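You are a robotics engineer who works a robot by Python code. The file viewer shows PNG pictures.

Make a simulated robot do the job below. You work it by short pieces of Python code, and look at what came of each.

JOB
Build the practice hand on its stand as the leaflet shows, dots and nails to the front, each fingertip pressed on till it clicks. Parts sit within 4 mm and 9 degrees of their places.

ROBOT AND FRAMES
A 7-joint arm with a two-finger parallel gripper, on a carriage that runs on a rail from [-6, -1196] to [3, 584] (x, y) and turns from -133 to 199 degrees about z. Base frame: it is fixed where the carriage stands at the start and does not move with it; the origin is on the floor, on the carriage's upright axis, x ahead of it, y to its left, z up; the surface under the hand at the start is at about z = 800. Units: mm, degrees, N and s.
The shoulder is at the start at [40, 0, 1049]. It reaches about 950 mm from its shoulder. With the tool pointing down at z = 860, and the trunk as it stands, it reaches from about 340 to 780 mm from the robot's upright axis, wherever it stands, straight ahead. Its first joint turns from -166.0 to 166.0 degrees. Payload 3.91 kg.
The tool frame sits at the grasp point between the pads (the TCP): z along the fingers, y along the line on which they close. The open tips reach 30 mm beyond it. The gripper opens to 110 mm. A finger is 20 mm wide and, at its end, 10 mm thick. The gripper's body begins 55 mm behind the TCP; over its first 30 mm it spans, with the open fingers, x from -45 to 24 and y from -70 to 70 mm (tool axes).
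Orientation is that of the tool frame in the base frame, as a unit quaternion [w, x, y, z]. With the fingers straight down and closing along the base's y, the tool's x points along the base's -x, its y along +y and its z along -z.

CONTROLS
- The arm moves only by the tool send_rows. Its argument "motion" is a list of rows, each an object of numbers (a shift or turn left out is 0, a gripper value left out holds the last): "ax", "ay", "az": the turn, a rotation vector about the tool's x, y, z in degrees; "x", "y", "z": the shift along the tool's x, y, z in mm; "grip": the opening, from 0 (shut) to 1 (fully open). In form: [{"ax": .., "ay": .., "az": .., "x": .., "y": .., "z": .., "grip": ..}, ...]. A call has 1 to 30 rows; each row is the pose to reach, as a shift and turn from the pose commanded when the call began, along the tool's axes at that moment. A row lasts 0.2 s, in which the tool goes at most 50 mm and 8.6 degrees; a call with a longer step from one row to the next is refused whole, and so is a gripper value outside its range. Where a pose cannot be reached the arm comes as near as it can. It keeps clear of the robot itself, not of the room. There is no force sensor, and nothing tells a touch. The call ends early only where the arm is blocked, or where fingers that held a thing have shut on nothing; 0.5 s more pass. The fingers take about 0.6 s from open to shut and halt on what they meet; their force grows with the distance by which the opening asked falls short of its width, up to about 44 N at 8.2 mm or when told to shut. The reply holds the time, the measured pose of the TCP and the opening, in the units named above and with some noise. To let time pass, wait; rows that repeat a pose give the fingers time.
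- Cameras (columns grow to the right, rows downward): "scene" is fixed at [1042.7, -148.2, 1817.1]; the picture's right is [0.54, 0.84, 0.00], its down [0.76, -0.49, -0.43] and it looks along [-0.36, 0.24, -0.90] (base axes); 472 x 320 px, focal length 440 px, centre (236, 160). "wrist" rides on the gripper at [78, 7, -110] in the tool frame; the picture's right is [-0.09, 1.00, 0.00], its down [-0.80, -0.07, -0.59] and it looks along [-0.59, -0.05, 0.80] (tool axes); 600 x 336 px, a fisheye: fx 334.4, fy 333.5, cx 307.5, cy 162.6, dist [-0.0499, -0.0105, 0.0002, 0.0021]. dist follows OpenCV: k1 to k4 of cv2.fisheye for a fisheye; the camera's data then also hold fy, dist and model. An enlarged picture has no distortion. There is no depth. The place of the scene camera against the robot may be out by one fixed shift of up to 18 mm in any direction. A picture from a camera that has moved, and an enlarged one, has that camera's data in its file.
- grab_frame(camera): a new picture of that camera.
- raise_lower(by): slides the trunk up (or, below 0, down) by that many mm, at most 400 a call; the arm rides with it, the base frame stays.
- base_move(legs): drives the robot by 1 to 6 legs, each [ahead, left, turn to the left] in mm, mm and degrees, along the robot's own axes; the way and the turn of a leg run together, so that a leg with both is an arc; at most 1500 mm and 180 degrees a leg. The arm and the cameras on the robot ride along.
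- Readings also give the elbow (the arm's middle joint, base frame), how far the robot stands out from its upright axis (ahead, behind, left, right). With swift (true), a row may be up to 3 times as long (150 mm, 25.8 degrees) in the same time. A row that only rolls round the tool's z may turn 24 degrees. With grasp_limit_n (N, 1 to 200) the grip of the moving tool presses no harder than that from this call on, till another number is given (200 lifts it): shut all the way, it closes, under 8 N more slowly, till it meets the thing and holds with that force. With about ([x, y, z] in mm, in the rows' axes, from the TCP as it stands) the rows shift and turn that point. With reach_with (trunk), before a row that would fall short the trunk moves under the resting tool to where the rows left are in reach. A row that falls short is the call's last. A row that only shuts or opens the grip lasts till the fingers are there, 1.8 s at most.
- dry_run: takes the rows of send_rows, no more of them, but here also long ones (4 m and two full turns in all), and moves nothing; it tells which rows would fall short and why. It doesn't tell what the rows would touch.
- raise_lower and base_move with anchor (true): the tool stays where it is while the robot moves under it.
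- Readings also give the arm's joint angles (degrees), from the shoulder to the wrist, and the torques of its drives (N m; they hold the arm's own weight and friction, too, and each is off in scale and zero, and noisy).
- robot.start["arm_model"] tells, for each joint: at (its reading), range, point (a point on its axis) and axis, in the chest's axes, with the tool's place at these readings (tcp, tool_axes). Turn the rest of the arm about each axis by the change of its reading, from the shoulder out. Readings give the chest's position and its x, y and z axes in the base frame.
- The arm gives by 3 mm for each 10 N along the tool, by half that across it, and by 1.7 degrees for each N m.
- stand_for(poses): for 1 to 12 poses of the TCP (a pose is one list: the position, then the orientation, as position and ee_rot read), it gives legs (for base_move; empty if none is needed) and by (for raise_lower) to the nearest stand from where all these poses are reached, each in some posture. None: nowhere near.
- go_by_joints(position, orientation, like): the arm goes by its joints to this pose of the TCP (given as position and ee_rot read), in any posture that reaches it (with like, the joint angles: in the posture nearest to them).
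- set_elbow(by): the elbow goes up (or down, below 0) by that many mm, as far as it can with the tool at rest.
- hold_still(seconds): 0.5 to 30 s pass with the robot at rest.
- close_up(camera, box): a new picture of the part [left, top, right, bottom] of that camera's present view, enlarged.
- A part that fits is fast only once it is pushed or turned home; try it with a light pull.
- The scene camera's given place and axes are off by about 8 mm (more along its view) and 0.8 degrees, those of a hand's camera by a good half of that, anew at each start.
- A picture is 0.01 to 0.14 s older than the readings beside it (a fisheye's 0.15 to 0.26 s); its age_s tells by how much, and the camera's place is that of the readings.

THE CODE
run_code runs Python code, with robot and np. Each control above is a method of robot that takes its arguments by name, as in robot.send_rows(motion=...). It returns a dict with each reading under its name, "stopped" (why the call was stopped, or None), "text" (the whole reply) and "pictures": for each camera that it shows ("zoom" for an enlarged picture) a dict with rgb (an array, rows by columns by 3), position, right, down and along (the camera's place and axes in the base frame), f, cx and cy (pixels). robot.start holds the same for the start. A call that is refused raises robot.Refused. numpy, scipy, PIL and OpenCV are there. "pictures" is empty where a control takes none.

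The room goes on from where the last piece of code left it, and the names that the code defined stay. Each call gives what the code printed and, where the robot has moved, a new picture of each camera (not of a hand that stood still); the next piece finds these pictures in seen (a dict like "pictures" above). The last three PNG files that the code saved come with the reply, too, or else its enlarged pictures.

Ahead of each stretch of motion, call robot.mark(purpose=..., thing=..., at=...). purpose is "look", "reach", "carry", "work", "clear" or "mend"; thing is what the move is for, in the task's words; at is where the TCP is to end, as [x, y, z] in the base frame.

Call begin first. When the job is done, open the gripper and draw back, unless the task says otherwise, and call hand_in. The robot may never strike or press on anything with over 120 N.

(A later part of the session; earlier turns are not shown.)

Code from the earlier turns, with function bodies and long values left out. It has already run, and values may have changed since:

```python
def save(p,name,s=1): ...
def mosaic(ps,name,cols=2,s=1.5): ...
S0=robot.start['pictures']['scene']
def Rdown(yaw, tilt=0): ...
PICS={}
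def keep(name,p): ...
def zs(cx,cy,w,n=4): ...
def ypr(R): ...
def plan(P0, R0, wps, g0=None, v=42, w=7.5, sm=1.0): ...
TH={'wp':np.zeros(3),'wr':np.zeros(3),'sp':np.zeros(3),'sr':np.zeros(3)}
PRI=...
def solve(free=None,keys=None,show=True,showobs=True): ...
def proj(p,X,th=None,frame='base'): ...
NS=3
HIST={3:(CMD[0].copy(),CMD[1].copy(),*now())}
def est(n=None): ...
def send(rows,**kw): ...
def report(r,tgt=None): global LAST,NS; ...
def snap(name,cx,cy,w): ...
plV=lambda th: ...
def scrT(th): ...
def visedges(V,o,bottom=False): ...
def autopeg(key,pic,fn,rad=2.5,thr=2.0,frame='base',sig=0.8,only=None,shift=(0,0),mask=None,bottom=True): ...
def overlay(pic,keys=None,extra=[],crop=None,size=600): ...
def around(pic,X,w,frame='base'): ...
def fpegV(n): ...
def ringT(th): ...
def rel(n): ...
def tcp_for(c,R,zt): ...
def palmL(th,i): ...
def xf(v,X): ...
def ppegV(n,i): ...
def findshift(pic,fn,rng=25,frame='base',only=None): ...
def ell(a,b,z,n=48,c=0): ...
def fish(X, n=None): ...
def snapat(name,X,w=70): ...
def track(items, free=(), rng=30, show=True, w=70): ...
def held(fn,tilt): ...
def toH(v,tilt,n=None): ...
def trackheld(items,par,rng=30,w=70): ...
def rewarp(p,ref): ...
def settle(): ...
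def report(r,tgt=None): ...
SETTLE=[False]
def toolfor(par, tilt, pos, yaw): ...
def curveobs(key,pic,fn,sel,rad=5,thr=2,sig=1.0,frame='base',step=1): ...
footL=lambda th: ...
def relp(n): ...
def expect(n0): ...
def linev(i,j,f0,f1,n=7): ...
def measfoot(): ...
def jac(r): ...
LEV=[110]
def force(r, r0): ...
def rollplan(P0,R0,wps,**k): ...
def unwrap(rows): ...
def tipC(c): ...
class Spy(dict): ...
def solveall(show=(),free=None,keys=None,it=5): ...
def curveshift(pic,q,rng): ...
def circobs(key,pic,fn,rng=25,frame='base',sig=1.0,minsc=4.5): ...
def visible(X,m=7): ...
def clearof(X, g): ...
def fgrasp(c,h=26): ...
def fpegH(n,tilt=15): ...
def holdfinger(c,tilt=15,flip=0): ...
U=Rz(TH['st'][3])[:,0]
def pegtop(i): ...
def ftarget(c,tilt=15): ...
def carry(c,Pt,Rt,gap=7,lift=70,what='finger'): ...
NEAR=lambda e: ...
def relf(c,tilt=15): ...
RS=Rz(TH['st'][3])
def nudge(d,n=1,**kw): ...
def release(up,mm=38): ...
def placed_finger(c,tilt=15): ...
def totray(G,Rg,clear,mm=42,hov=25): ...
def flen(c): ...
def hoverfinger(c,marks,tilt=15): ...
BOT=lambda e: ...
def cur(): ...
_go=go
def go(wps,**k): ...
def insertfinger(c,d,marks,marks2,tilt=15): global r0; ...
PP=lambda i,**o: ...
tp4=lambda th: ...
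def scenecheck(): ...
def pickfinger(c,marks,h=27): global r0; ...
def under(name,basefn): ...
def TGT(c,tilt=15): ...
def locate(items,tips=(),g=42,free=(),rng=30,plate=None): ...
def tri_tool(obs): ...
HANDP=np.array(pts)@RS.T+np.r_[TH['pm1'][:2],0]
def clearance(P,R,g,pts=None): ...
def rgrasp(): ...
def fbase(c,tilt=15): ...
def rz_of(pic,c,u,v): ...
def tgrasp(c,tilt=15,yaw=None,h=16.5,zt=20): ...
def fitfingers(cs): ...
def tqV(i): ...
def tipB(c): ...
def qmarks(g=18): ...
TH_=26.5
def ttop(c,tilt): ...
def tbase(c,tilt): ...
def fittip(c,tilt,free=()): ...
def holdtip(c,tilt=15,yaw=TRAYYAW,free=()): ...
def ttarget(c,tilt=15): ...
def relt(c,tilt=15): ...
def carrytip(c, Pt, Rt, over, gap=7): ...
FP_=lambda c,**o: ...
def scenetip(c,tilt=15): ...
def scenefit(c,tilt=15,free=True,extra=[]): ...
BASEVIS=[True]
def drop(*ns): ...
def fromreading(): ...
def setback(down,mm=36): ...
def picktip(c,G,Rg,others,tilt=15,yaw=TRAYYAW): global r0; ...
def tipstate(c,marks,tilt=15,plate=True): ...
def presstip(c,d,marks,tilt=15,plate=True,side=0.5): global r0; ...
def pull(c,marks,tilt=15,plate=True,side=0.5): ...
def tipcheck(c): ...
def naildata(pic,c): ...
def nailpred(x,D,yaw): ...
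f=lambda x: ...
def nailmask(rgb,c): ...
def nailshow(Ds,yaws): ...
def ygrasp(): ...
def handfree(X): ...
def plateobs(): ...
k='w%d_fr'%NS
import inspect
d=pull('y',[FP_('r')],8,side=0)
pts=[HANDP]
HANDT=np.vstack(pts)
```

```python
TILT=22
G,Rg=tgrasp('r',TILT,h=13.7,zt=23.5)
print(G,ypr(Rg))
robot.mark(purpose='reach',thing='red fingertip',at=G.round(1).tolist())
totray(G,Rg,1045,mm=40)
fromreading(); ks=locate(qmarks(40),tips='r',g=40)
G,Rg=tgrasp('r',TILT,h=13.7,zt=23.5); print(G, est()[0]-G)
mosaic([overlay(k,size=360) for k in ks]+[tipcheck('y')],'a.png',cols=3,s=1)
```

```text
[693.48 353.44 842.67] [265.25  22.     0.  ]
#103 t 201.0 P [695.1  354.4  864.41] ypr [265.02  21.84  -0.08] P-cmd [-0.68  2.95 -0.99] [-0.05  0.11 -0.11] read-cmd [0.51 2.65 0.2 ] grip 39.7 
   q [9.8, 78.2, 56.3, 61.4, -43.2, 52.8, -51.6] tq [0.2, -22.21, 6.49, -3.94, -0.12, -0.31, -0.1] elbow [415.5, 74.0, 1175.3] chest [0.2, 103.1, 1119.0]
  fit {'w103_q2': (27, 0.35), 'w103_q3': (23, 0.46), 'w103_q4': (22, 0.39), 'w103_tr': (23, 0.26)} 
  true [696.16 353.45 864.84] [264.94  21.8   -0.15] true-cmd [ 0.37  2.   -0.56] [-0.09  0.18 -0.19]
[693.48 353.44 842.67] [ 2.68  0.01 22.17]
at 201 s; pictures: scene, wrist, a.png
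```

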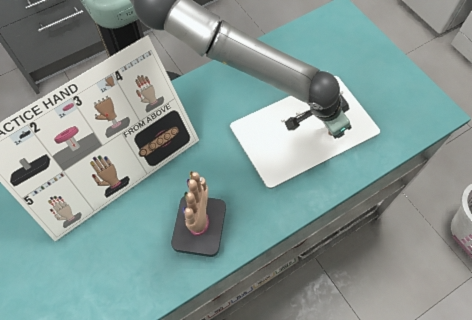

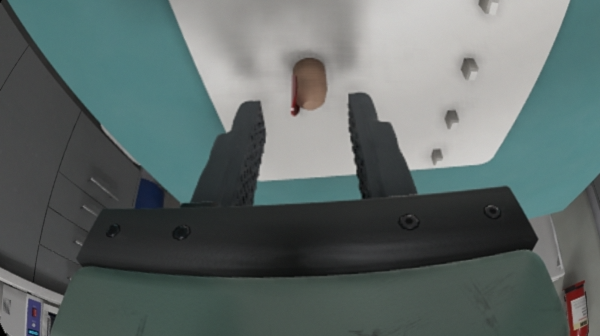

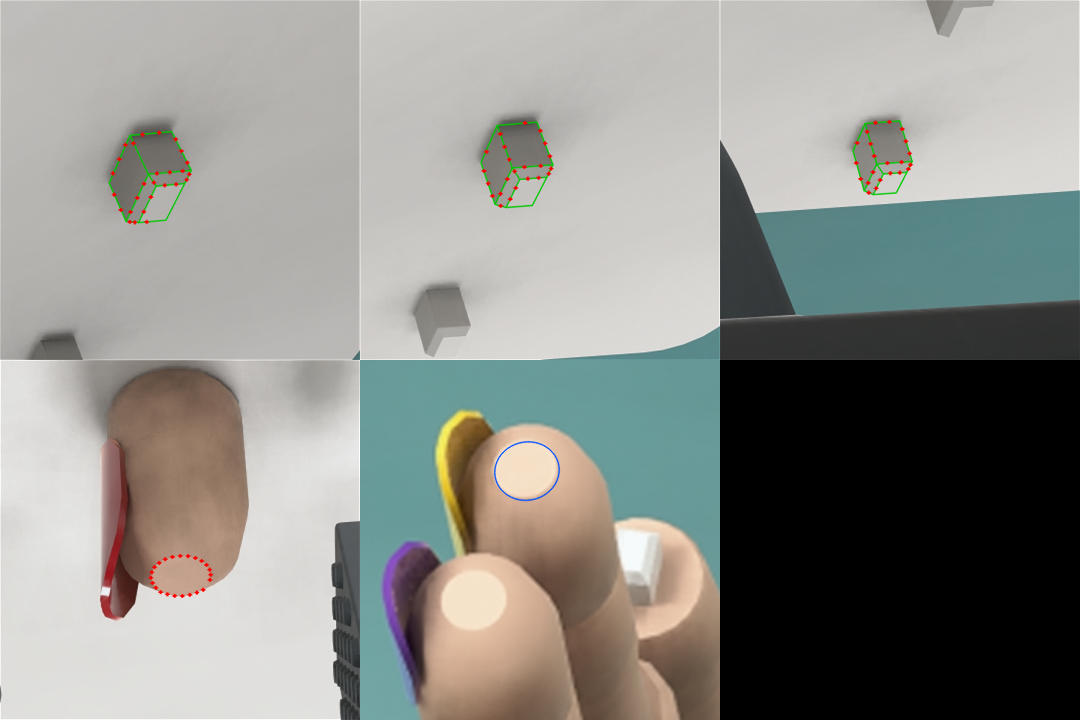

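```python
o=picktip('r',G,Rg,'',TILT)
mosaic([o],'a.png',cols=1,s=1.3)
Pt,Rt=ttarget('r',TILT); print(Pt,ypr(Rt),clearance(Pt-[0,0,8],Rt,18,HANDT),clearance(Pt+[0,0,7],Rt,18,HANDT))
# how the arm gave in the earlier presses (reading - command, stand axes)
print(type(HIST),list(HIST)[-5:] if isinstance(HIST,dict) else len(HIST))
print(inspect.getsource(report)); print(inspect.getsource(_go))
```

```text
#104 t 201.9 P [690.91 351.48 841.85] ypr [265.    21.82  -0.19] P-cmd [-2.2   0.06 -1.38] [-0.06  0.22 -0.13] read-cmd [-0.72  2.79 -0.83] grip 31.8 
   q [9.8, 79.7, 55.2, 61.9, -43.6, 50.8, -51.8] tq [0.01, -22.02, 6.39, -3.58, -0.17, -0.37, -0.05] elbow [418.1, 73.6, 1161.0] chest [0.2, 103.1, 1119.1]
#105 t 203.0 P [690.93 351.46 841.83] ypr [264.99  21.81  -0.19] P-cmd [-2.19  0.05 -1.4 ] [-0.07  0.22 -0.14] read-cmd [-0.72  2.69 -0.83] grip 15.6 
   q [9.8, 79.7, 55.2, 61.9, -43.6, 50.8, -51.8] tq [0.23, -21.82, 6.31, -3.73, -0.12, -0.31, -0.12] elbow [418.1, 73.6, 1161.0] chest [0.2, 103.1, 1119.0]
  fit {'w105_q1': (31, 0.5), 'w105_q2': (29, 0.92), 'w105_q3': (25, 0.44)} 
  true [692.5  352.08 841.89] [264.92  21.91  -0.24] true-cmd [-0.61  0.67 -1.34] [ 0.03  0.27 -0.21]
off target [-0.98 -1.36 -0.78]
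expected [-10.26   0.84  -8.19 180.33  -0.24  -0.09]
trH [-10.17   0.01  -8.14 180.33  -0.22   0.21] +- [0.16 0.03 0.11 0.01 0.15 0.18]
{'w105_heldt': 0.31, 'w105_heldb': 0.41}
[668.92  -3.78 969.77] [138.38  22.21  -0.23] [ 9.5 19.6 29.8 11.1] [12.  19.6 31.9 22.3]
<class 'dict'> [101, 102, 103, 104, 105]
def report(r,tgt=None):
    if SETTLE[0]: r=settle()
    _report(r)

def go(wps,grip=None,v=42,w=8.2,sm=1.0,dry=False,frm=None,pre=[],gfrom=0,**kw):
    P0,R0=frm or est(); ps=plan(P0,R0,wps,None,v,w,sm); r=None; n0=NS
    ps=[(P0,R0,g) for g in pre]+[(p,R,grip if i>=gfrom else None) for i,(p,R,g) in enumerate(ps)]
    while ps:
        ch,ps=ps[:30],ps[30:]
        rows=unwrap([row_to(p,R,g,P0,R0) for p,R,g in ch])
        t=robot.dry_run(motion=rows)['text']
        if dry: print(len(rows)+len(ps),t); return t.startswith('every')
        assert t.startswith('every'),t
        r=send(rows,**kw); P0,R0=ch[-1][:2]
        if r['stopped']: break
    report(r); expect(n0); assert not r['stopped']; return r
at 203 s; pictures: scene, wrist, a.png
```

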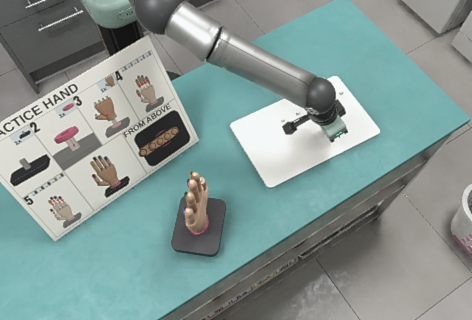

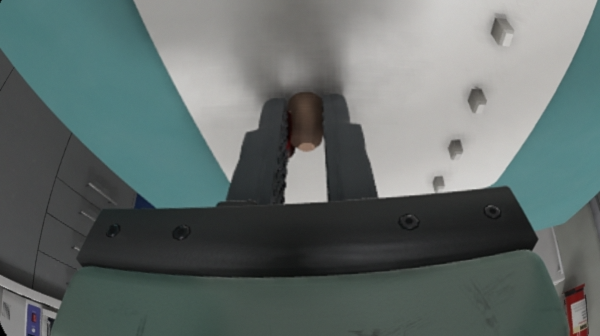

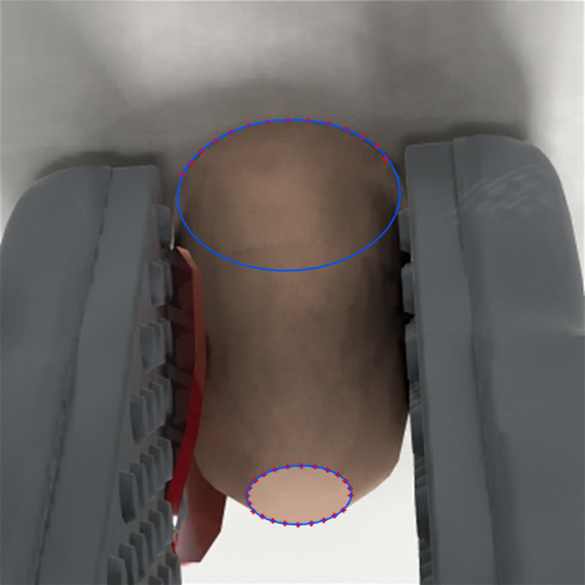

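```python
S=seen['scene']
def ray(S,u,v):
    d=np.array(S['along'])+np.array(S['right'])*(u-S['cx'])/S['f']+np.array(S['down'])*(v-S['cy'])/S['f']; return np.array(S['position']),d
for (u,v),zs_ in [((200,143),[800]),((57,240),[800]),((148,40),[900,950,1000,1050])]:
    o_,d_=ray(S,u,v)
    for z in zs_: print((u,v),(o_+d_*(z-o_[2])/d_[2]).round(0))
P0,R0=est()
A=P0+[0,0,30]; W=Pt+U*45+[0,0,32]; Hh=Pt+U*1.5+[0,0,7]
M1=np.r_[P0[0]-15,P0[1]-90,950]
W0=np.r_[W[0]-2,W[1]+50,W[2]+6]
wp=[(A,R0,None,15),(M1,Rdown(228,TILT),None),(W0,Rdown(150,TILT),None),(W,Rt,None),(Hh,Rt,None,22)]
ps=plan(P0,R0,wp,None,42,8.2,0.8)
for p,R,g in ps: print(p.round(0),np.round(ypr(R),0),clearance(p,R,18,HANDT))
print(go(wp,sm=0.8,dry=True))
```

```text
(200, 143) [538.  65. 800.]
(57, 240) [ 578. -351.  800.]
(148, 40) [246.  87. 900.]
(148, 40) [289.  74. 950.]
(148, 40) [ 333.   61. 1000.]
(148, 40) [ 376.   48. 1050.]
[693. 352. 846.] [265.  22.  -0.] [372.1 341.3 301.7 350.4]
[693. 352. 859.] [265.  22.  -0.] [370.2 340.2 302.3 350.8]
[692. 347. 874.] [263.  22.  -0.] [362.  333.2 296.6 345.9]
[689. 331. 891.] [256.  22.  -0.] [342.  314.2 272.9 328.9]
[686. 311. 907.] [248.  22.  -0.] [318.7 293.  245.1 307.6]
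[682. 292. 924.] [240.  22.  -0.] [296.  273.7 219.5 287. ]
[679. 273. 941.] [232.  22.  -0.] [274.3 255.6 197.4 267.5]
[675. 253. 952.] [224.  22.  -0.] [253.7 237.5 179.8 249.7]
[671. 234. 959.] [216.  22.   0.] [234.2 220.9 166.1 232.9]
[666. 215. 964.] [208.  22.  -0.] [215.6 205.7 154.4 217. ]
[662. 196. 970.] [200.  22.   0.] [198.  192.  144.4 200.4]
[657. 177. 976.] [193.  22.   0.] [180.3 176.  131.1 183.3]
[653. 159. 982.] [185.  22.   0.] [161.5 159.2 115.7 165.6]
[648. 140. 988.] [177.  22.   0.] [142.1 140.8 105.  145.3]
[644. 121. 994.] [169.  22.   0.] [124.6 123.8 100.  126.2]
[ 639.  102. 1000.] [161.  22.   0.] [107.8 109.  100.7 110.3]
[ 635.   82. 1005.] [153.  22.  -0.] [ 92.3  96.2 105.   97.3]
[ 634.   54. 1005.] [145.  22.  -0.] [72.9 79.7 99.2 81.1]
[639.  27. 999.] [139.  22.  -0.] [53.1 60.5 79.5 63.5]
[651.  12. 989.] [138.  22.  -0.] [34.9 42.3 58.1 45.4]
[663.   1. 980.] [138.  22.  -0.] [19.4 26.7 39.9 30.2]
[668.  -3. 977.] [138.  22.  -0.] [13.2 21.1 33.3 23.6]
22 every row is in reach
True
at 203 s; pictures: scene, wrist
```

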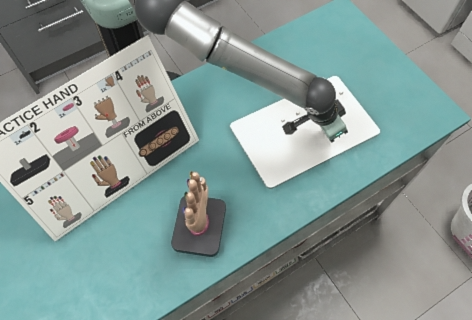

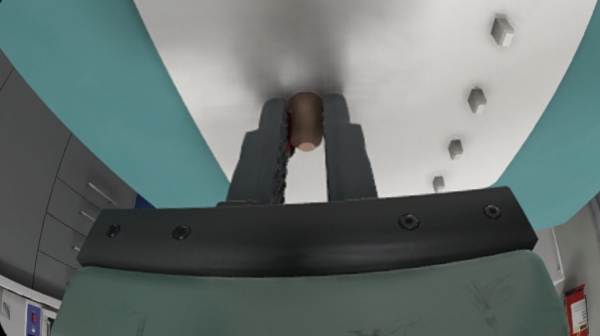

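```python
robot.mark(purpose='carry',thing='red fingertip',at=(Pt-[0,0,5]).round(1).tolist())
SETTLE[0]=True
go(wp,sm=0.8); fromreading()
k='w%d_held'%NS; snap('held',306,118,84); sh,_=curveshift(k,proj(PICS[k],ttop('r',TILT)(TH),None,'tool'),60); print('slip px',sh)
d=relt('r',TILT)
ks=locate([],rng=50)
d=relt('r',TILT)
snapat('fr',fpegV('fr1')(TH)[:8].mean(0))
kk='w%d_fr'%NS
cc=proj(S0,TH['fr1'][:3]+[0,0,8]); s=keep('s%d'%NS,zs(cc[0],cc[1],40,3))
mosaic([overlay(kk,size=450),overlay('s%d'%NS,size=450,crop=(116,40,240))]+[overlay(q,size=450) for q in ks],'a.png',cols=3,s=1)
```

```text
#106 t 208.4 P [665.39  -2.78 978.11] ypr [138.49  22.35  -0.1 ] P-cmd [-2.23  0.39 -0.61] [-0.08 -0.    0.23] read-cmd [-0.12  0.67  0.38] grip 15.6 
   q [11.8, 41.2, 8.5, 91.2, -34.1, 33.9, 61.8] tq [0.09, -18.84, 1.15, -6.27, -0.5, -0.24, -0.1] elbow [315.7, 54.6, 1381.1] chest [0.7, 104.2, 1118.4]
slip px [-1. -2.]
tip base - peg top (stand axes) [2.53 0.83 8.86]
  fit {'w106_pl0': (12, 0.05), 'w106_pl2': (13, 0.09)} 
  true [665.48  -2.67 978.03] [138.49  22.35  -0.11] true-cmd [-2.13  0.5  -0.7 ] [-0.08 -0.    0.23]
tip base - peg top (stand axes) [3.24 1.48 8.28]
at 208 s; pictures: scene, wrist, a.png
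```

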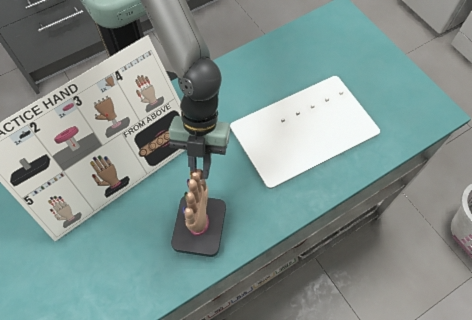

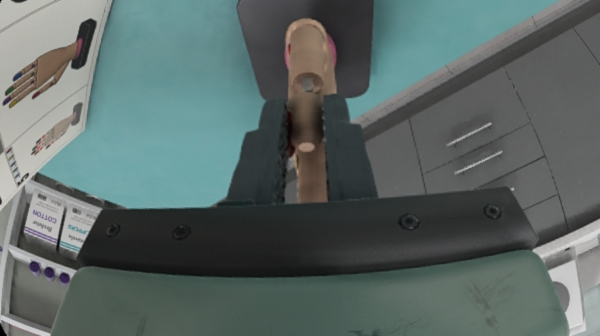

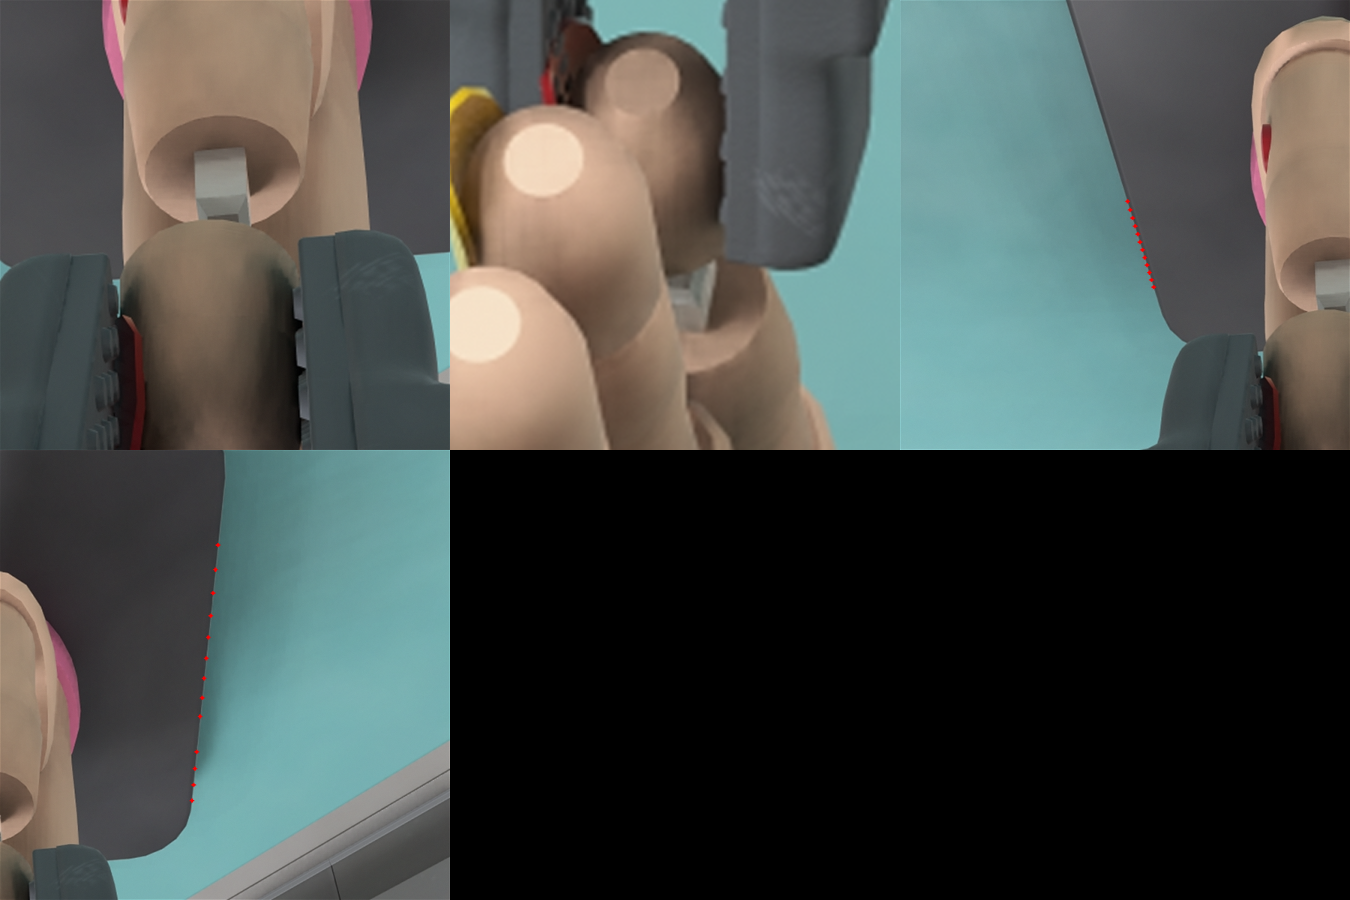

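```python
o1=fittip('r',TILT)
MK=[FP_('r',mask=under('fr',tbase('r',TILT)))]
ks=locate(MK,rng=30); d=relt('r',TILT)
BASEVIS[0]=False
o2=scenefit('r',TILT); d=relt('r',TILT)
kk='w%d_fr'%NS
mosaic([o1,overlay(kk,size=450,extra=[proj(PICS[kk],ell(8.2,8.2,-8)+TH['fr1'][:3])]),o2],'a.png',cols=3,s=1)
```

```text
trH [-10.43   0.02  -8.38 180.33  -0.18  -0.24] +- [0.24 0.03 0.17 0.01 0.15 0.22]
{'w106_heldt': 0.25, 'w106_heldb': 0.86}
  fit {'w106_pl0': (12, 0.06), 'w106_pl2': (13, 0.09), 'w106_fr': (11, 0.25)} 
  true [665.82  -3.04 978.03] [138.49  22.35  -0.12] true-cmd [-1.8   0.14 -0.69] [-0.07 -0.02  0.24]
tip base - peg top (stand axes) [2.27 1.53 8.04]
trH [-10.43   0.03  -8.38 180.33  -0.18  -0.24] +- [0.2  0.03 0.14 0.01 0.15 0.2 ]
{'w106_pl0': 0.06, 'w106_pl2': 0.09, 'w106_heldt': 0.25, 'w106_heldb': 0.86, 'w106_fr': 0.26, 's106t': 0.25}
tip base - peg top (stand axes) [2.3  1.53 8.07]
at 208 s; pictures: a.png
```

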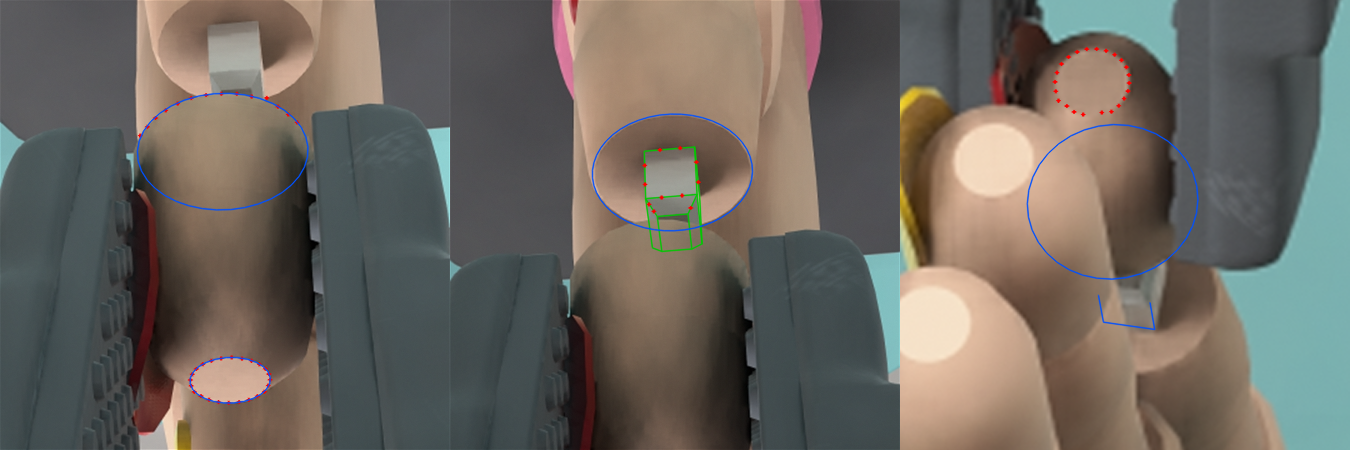

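```python
MK=[FP_('r',only=lambda e:e[1]>=8,mask=under('fr',tbase('r',TILT)))]
SETTLE[0]=True
mv=np.r_[-d[:2]*0.85,2.4-d[2]]; nudge(RS@mv,n=2); prev=d+mv
d,o,_=tipstate('r',MK,TILT)
kk='w%d_fr'%NS
mosaic([overlay(kk,size=450,extra=[proj(PICS[kk],ell(8.2,8.2,-8)+TH['fr1'][:3])]),o],'a.png',cols=2,s=1)
```

```text
#107 t 209.5 P [668.42  -2.29 973.56] ypr [138.49  22.37  -0.11] P-cmd [-1.52  1.2   0.51] [-0.1  -0.02  0.24] read-cmd [-1.64  0.79  0.25] grip 15.6 
   q [11.6, 41.9, 8.3, 90.6, -34.2, 33.7, 62.0] tq [0.0, -18.65, 1.04, -6.12, -0.48, -0.27, -0.12] elbow [316.1, 53.2, 1375.5] chest [0.7, 104.2, 1118.4]
slip in grip px [ 0. -1.]
  fit {'w107_pl0': (11, 0.09), 'w107_pl2': (15, 0.08), 'w107_fr': (6, 0.28)} 
  true [668.55  -2.96 973.25] [138.51  22.37  -0.13] true-cmd [-1.4   0.53  0.2 ] [-0.07 -0.03  0.25]
{'w106_heldt': 0.25, 'w106_heldb': 0.86, 'w107_pl0': 0.12, 'w107_pl2': 0.13, 'w107_fr': 0.33, 's107t': 0.24}
tip base - peg top (stand axes) [ 0.38 -0.34  3.39]
at 210 s; pictures: scene, wrist, a.png
```

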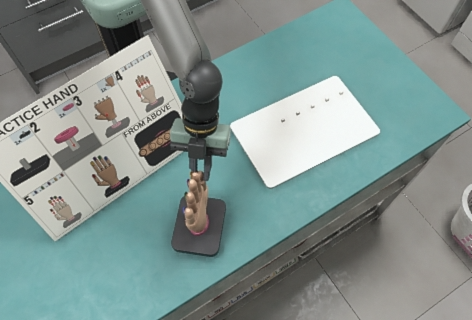

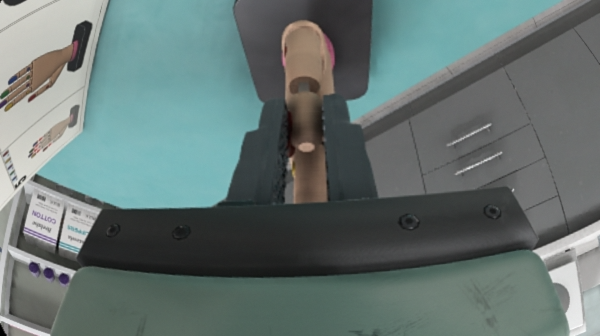

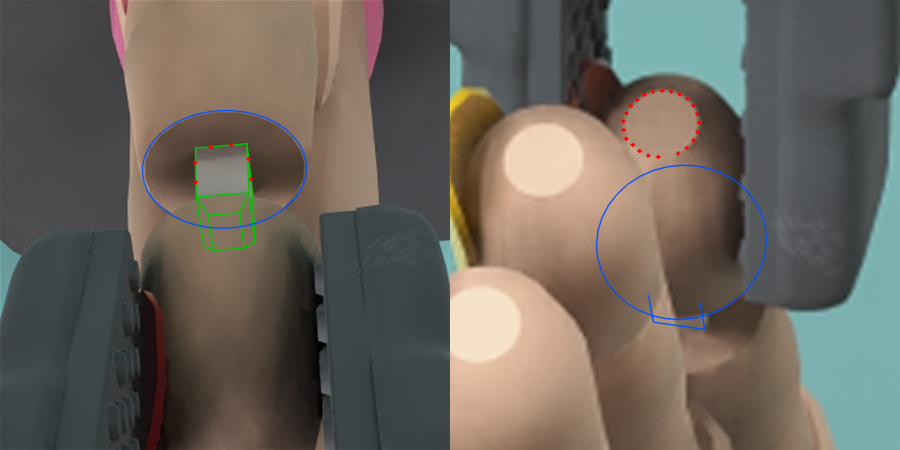

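```python
e=0.65*d[:2]+0.35*prev[:2]; r0=LAST; LEV[0]=35; N_HOV=NS
ccs=proj(S0,np.r_[TH['pm1'][:2],815]); st0=keep('stand0',zs(ccs[0],ccs[1],90,3))
r=nudge(RS@np.r_[-e,-d[2]-5],n=3); print('F',RS.T@force(r,r0))
d,o,sh=tipstate('r',[],TILT)
kk='w%d_held'%NS
mosaic([overlay(kk,size=450,extra=[proj(PICS[kk],ell(8.2,8.2,-8)+TH['fr1'][:3])]),o],'a.png',cols=2,s=1)
```

```text
#108 t 211.0 P [669.64  -1.23 966.73] ypr [138.49  22.46  -0.14] P-cmd [-0.48  2.6   2.07] [-0.13 -0.12  0.24] read-cmd [-1.22  1.43  2.14] grip 15.6 
   q [11.1, 42.6, 7.7, 90.6, -34.5, 33.0, 62.6] tq [-0.17, -16.34, 1.16, -5.56, -0.4, -0.24, -0.08] elbow [319.2, 55.7, 1372.4] chest [0.4, 104.3, 1118.4]
F [-1.06 -0.65 -3.77]
slip in grip px [-1. -1.]
  fit {'w108_pl0': (9, 0.05), 'w108_pl2': (10, 0.12)} 
  true [668.99  -1.97 966.48] [138.48  22.46  -0.12] true-cmd [-1.14  1.85  1.82] [-0.15 -0.09  0.22]
{'w106_heldt': 0.25, 'w106_heldb': 0.86, 'w108_pl0': 0.05, 'w108_pl2': 0.12, 's108t': 0.69}
tip base - peg top (stand axes) [ 0.71 -1.41 -3.5 ]
at 211 s; pictures: scene, wrist, a.png
```

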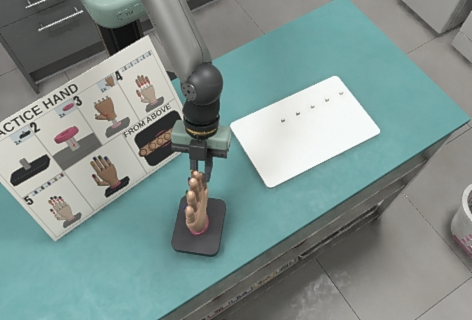

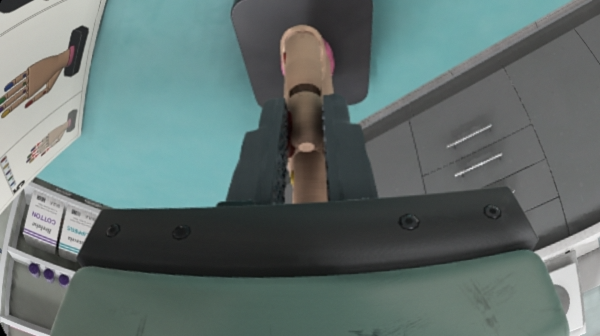

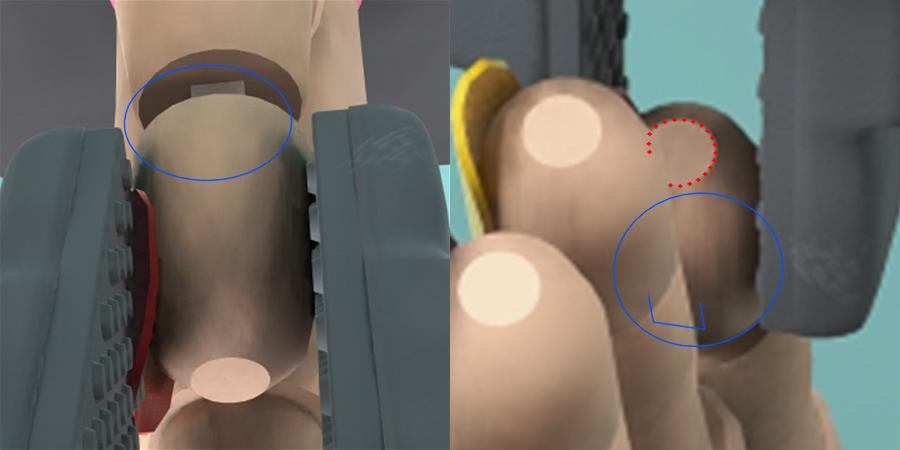

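```python
robot.mark(purpose='work',thing='red fingertip',at=(est()[0]-[0,0,6]).round(1).tolist())
r=nudge(RS@np.r_[-0.3,0.9,-16.5],n=5); print('F',RS.T@force(r,r0))
fromreading(); k='w%d_held'%NS; snap('held',306,118,84); sh,_=curveshift(k,proj(PICS[k],ttop('r',TILT)(TH),None,'tool'),60); print('slip px',sh)
locate([],rng=50,plate=True); d=relt('r',TILT)
s=keep('s%d'%NS,zs(cc[0],cc[1],40,3)); st1=keep('stand1',zs(ccs[0],ccs[1],90,3))
mosaic([overlay(k,size=480),overlay('s%d'%NS,size=480,crop=(116,40,240)),overlay('stand0',size=480,crop=(76,0,320)),overlay('stand1',size=480,crop=(76,0,320))],'a.png',cols=2,s=1)
```

```text
#109 t 212.6 P [667.29  -1.44 959.91] ypr [138.48  22.97  -0.39] P-cmd [-2.44  3.22 11.75] [-0.28 -0.65  0.22] read-cmd [-1.53  2.95 11.44] grip 15.6 
   q [10.4, 43.2, 6.7, 91.2, -35.1, 31.4, 63.6] tq [0.52, -6.0, 0.75, -1.03, 0.03, 0.13, -0.11] elbow [322.9, 59.2, 1371.1] chest [-1.5, 103.8, 1119.6]
F [ -5.51  -2.71 -22.09]
slip px [ 0. -1.]
  fit {'w109_pl0': (7, 0.03), 'w109_pl2': (13, 0.07)} 
  true [667.35  -1.36 959.54] [138.48  22.96  -0.39] true-cmd [-2.37  3.29 11.38] [-0.27 -0.65  0.22]
tip base - peg top (stand axes) [  1.86  -0.9  -10.33]
at 213 s; pictures: scene, wrist, a.png
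```

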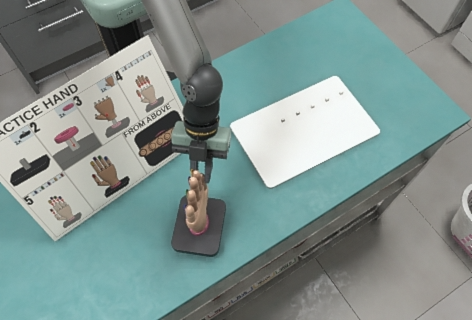

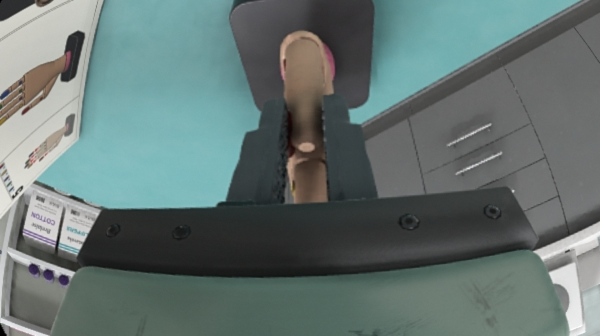

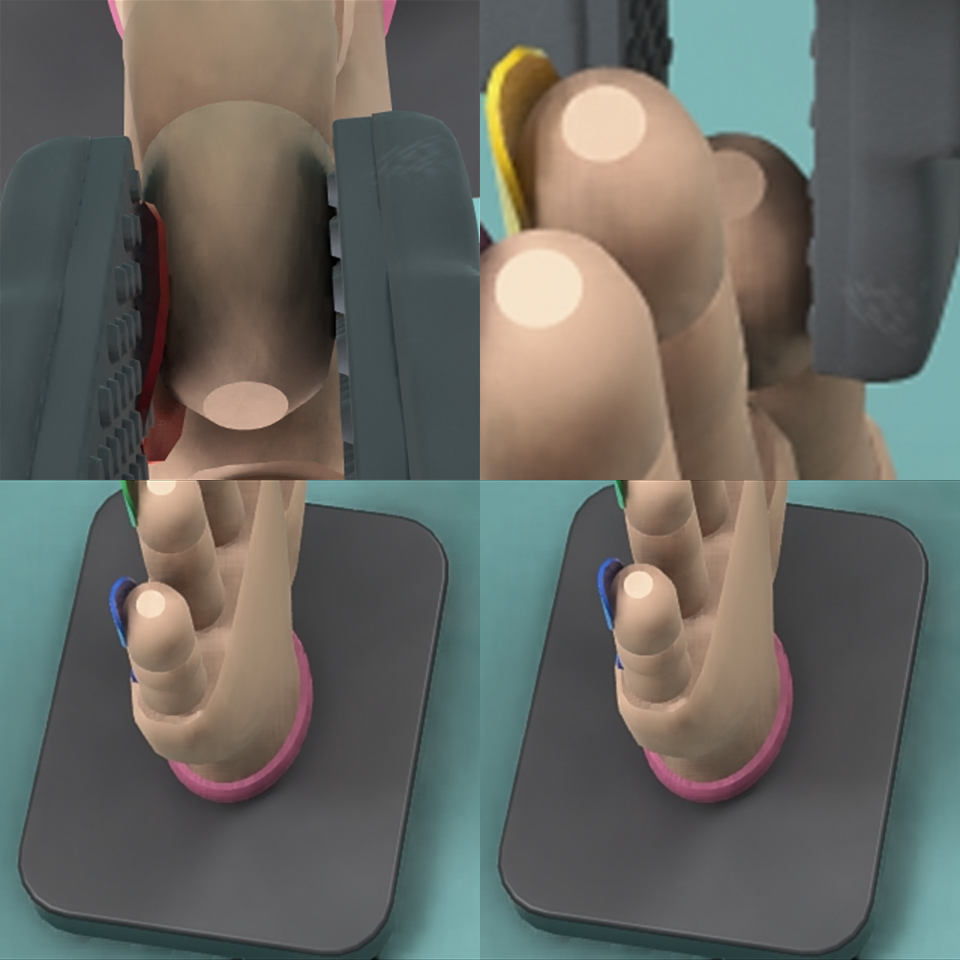

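```python
n=NS
robot.mark(purpose='work',thing='red fingertip',at=(est()[0]+[0,0,5.5]).round(1).tolist())
SETTLE[0]=True
r=nudge(RS@np.r_[0,0,17],n=3); print('F',RS.T@force(r,r0))
fromreading(); k='w%d_held'%NS; snap('held',306,118,84); sh,_=curveshift(k,proj(PICS[k],ttop('r',TILT)(TH),None,'tool'),60); print('slip px',sh)
locate([],rng=50,plate=True); d=relt('r',TILT)
s=keep('s%d'%NS,zs(cc[0],cc[1],40,3))
mosaic([overlay(q,crop=(116,80,240),size=480,keys=['-']) for q in ('s%d'%n,'s%d'%NS)]+[overlay('w%d_held'%q,size=480,keys=['-']) for q in (n,NS)],'b.png',cols=2,s=1)
```

```text
#110 t 214.2 P [669.21  -4.36 965.73] ypr [138.47  22.41  -0.1 ] P-cmd [-0.7   0.37  0.57] [-0.13 -0.04  0.21] read-cmd [-1.32  0.73  0.54] grip 15.6 
   q [11.1, 42.7, 7.5, 90.6, -34.1, 32.8, 62.2] tq [-0.05, -18.93, 1.18, -6.49, -0.52, -0.34, -0.06] elbow [320.5, 56.7, 1373.9] chest [1.2, 103.4, 1119.1]
F [0.37 0.21 1.09]
slip px [ 0. -1.]
  fit {'w110_pl0': (9, 0.05), 'w110_pl2': (14, 0.06)} 
  true [669.71  -3.8  965.55] [138.48  22.41  -0.12] true-cmd [-0.21  0.93  0.39] [-0.11 -0.06  0.22]
tip base - peg top (stand axes) [-1.19 -0.46 -4.42]
at 214 s; pictures: scene, wrist, b.png
```

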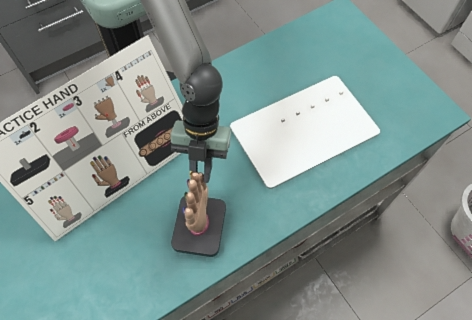

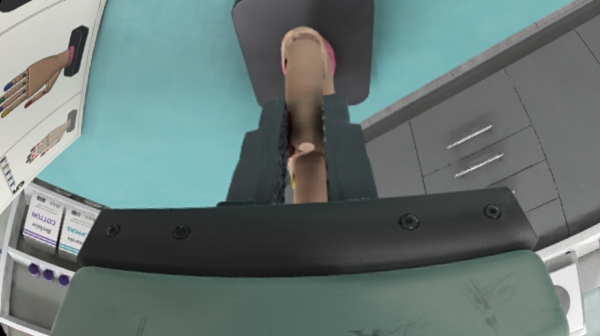

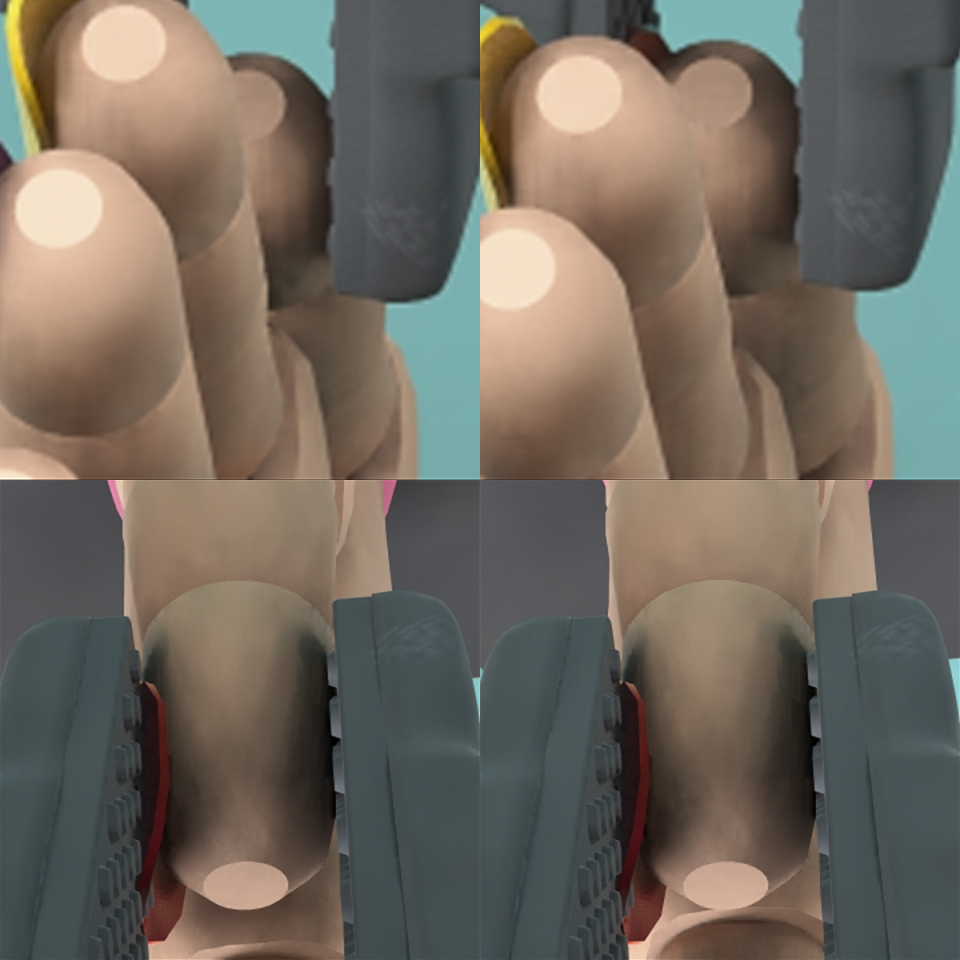

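```python
drop(*range(106,NS+1))
Pend=est()[0]+U*45+np.array([0,120,110])
robot.mark(purpose='clear',thing='red fingertip',at=Pend.round(1).tolist())
R0=est()[1]; dd=R0.T@(RS@np.r_[1.0,0.3,-(d[2]+8+1.2)]); SETTLE[0]=False
r=send([dict(x=dd[0]/2,y=dd[1]/2,z=dd[2]/2),dict(x=dd[0],y=dd[1],z=dd[2]),dict(x=dd[0],y=dd[1],z=dd[2],grip=44/110)]); report(r); expect(NS-1); fromreading()
assert r['grip_width']>40
P0,R0=est()
v=TH['fr1'][:3]; HANDF=np.vstack([HANDT]+[ell(rr,rr,h)+v for h,rr in [(-8,9),(0,9),(8,9),(14,9),(22,9)]])
wp=[(P0+U*40+[0,0,50],R0,None,25),(Pend,R0,None)]
for p,R,g in plan(P0,R0,wp,None,42,8.2,0.8): print(p.round(0),clearance(p,R,44,HANDF))
SETTLE[0]=False
go(wp,sm=0.8,grip=110,gfrom=4); fromreading()
```

```text
#111 t 215.0 P [667.45  -3.7  960.19] ypr [138.58  22.34  -0.15] P-cmd [-1.52  0.58 -0.19] [-0.04 -0.03  0.32] read-cmd [-1.67  1.19  0.12] grip 43.7 
   q [10.7, 42.9, 7.1, 91.2, -34.4, 32.0, 62.7] tq [0.28, -18.53, 1.38, -6.29, -0.43, -0.2, -0.18] elbow [322.2, 59.3, 1372.8] chest [1.2, 103.4, 1119.1]
[664.  -0. 966.] [12.3 12.9 35.6 17.2]
[655.   8. 981.] [13.6 25.3 50.5 36.1]
[644.  18. 999.] [29.  46.4 71.5 59. ]
[ 638.   39. 1018.] [49.5 68.5 96.7 84.3]
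[ 637.   72. 1036.] [ 77.4  92.2 125.7 113.3]
[ 636.  106. 1055.] [110.2 119.8 155.2 146.7]
[ 636.  135. 1070.] [137.7 146.9 180.4 176.6]
[ 636.  146. 1076.] [147.9 157.2 189.9 187.6]
#112 t 217.1 P [ 637.4   147.1  1077.39] ypr [138.39  22.6   -0.24] P-cmd [-0.34  1.85  2.08] [-0.   -0.23 -0.07] read-cmd [-0.04  1.65  1.39] grip 109.9 
   q [-1.8, 30.5, 10.7, 92.6, -32.0, 47.3, 72.3] tq [0.37, -16.53, 1.13, -6.62, -0.57, -0.29, -0.15] elbow [266.1, 120.2, 1430.1] chest [1.1, 103.5, 1119.2]
at 217 s; pictures: scene, wrist
```

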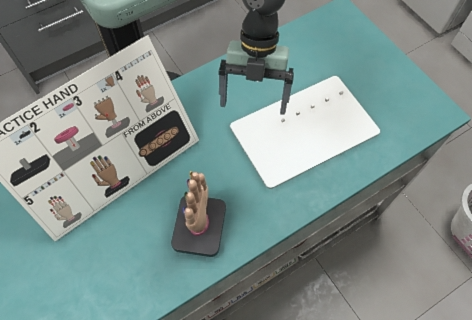

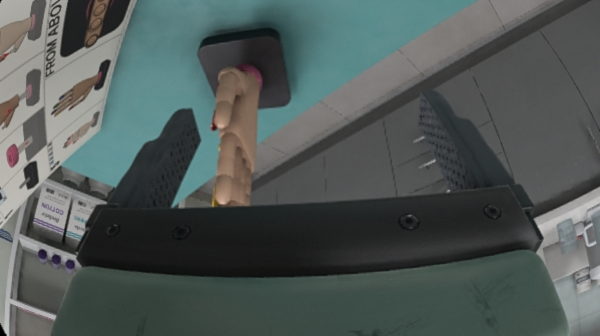

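```python
from PIL import Image
def cu(cam_,box): return robot.close_up(camera=cam_,box=box)['pictures']['zoom']
a=cu('wrist',[165,20,325,110]); b=cu('wrist',[185,85,285,141]); c_=cu('wrist',[165,125,315,209]); d_=cu('wrist',[190,50,290,106])
im=np.vstack([np.hstack([a['rgb'],d_['rgb']]),np.hstack([b['rgb'],c_['rgb']])]); Image.fromarray(im).save('w.png')
e=cu('scene',[128,165,268,260]); f=cu('scene',[160,166,232,215]); g=cu('scene',[160,195,232,244]); h=cu('scene',[0,35,310,245])
im=np.vstack([np.hstack([e['rgb'],f['rgb']]),np.hstack([g['rgb'],h['rgb']])]); Image.fromarray(im).resize((1416,960),Image.BICUBIC).save('s.png')
mosaic([tipcheck(c) for c in 'bgpyr'],'a.png',cols=3,s=1)
```

```text
at 217 s; pictures: w.png, s.png, a.png
```

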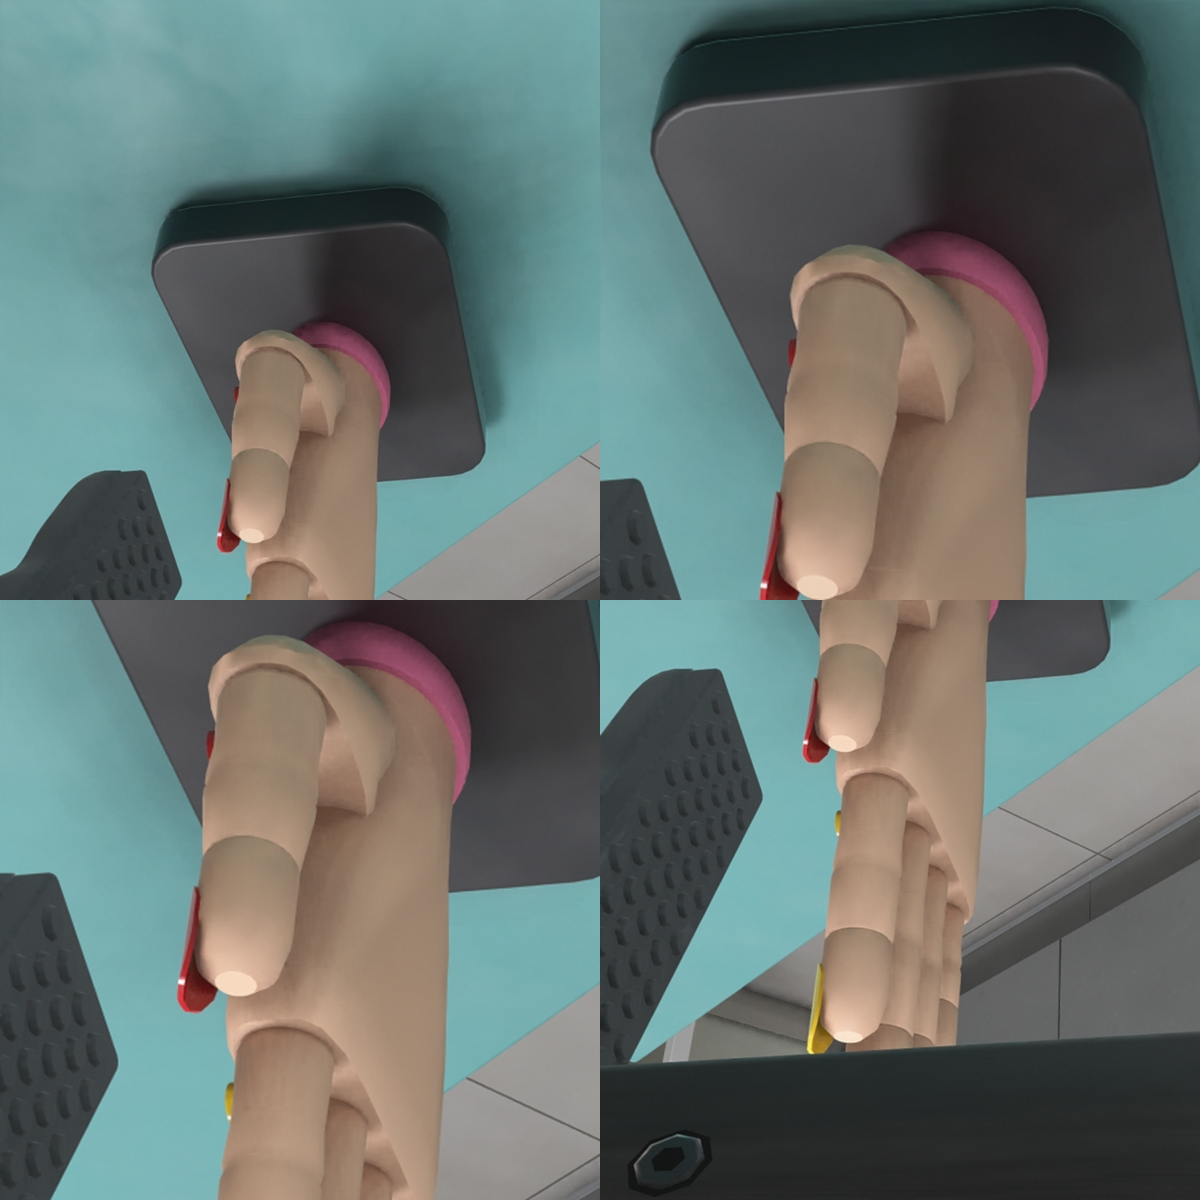

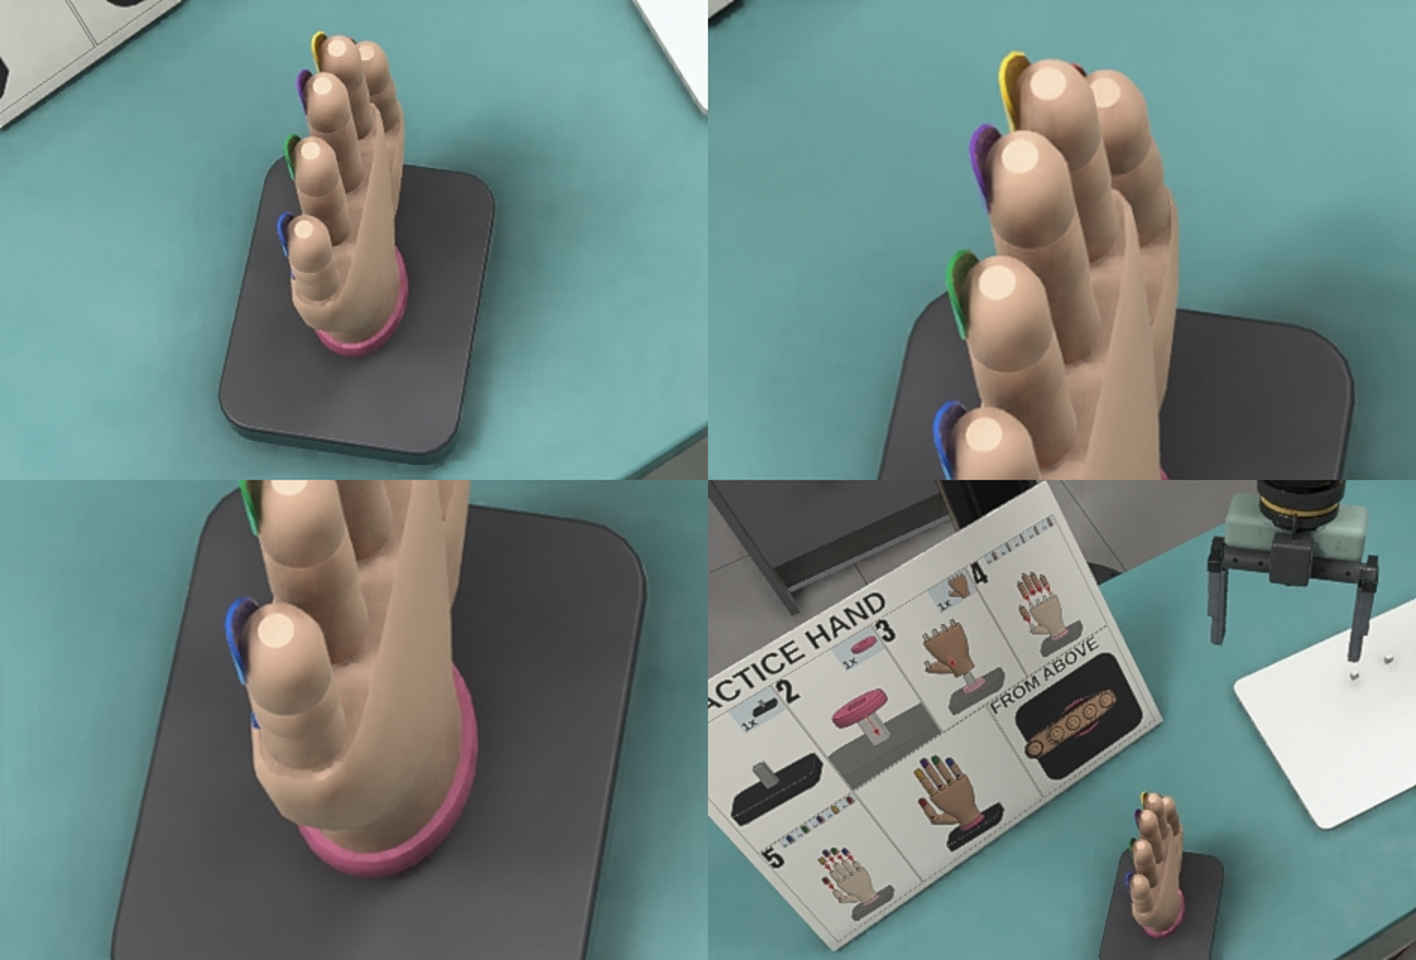

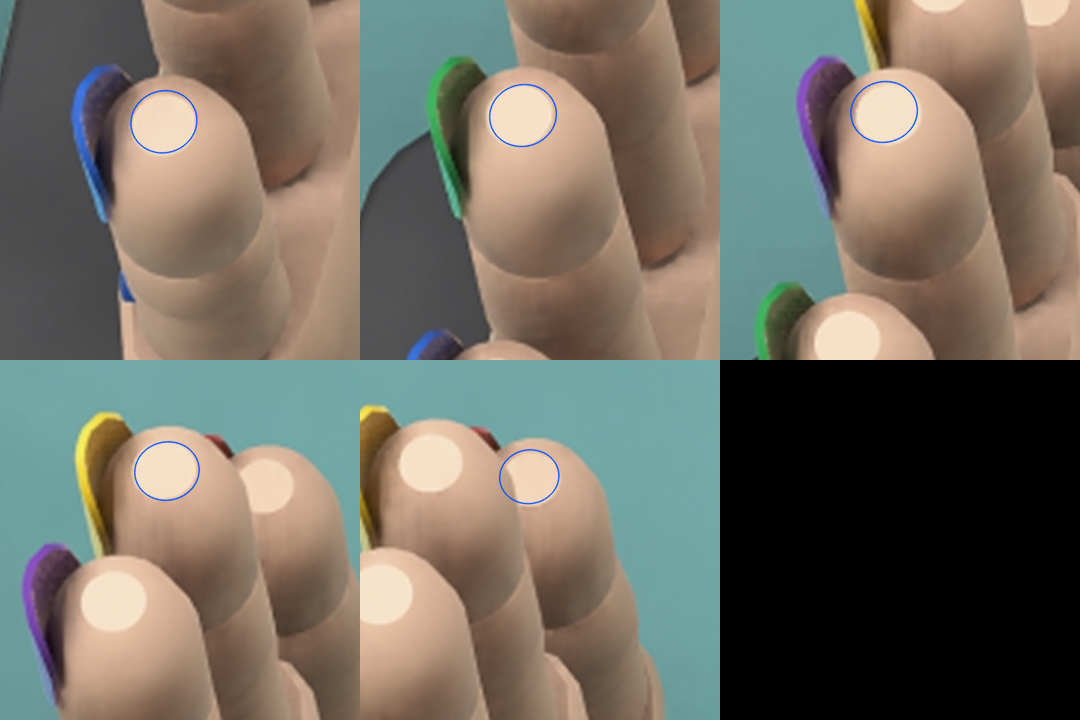

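Request:
hand_in()

```text
Handed in.
```

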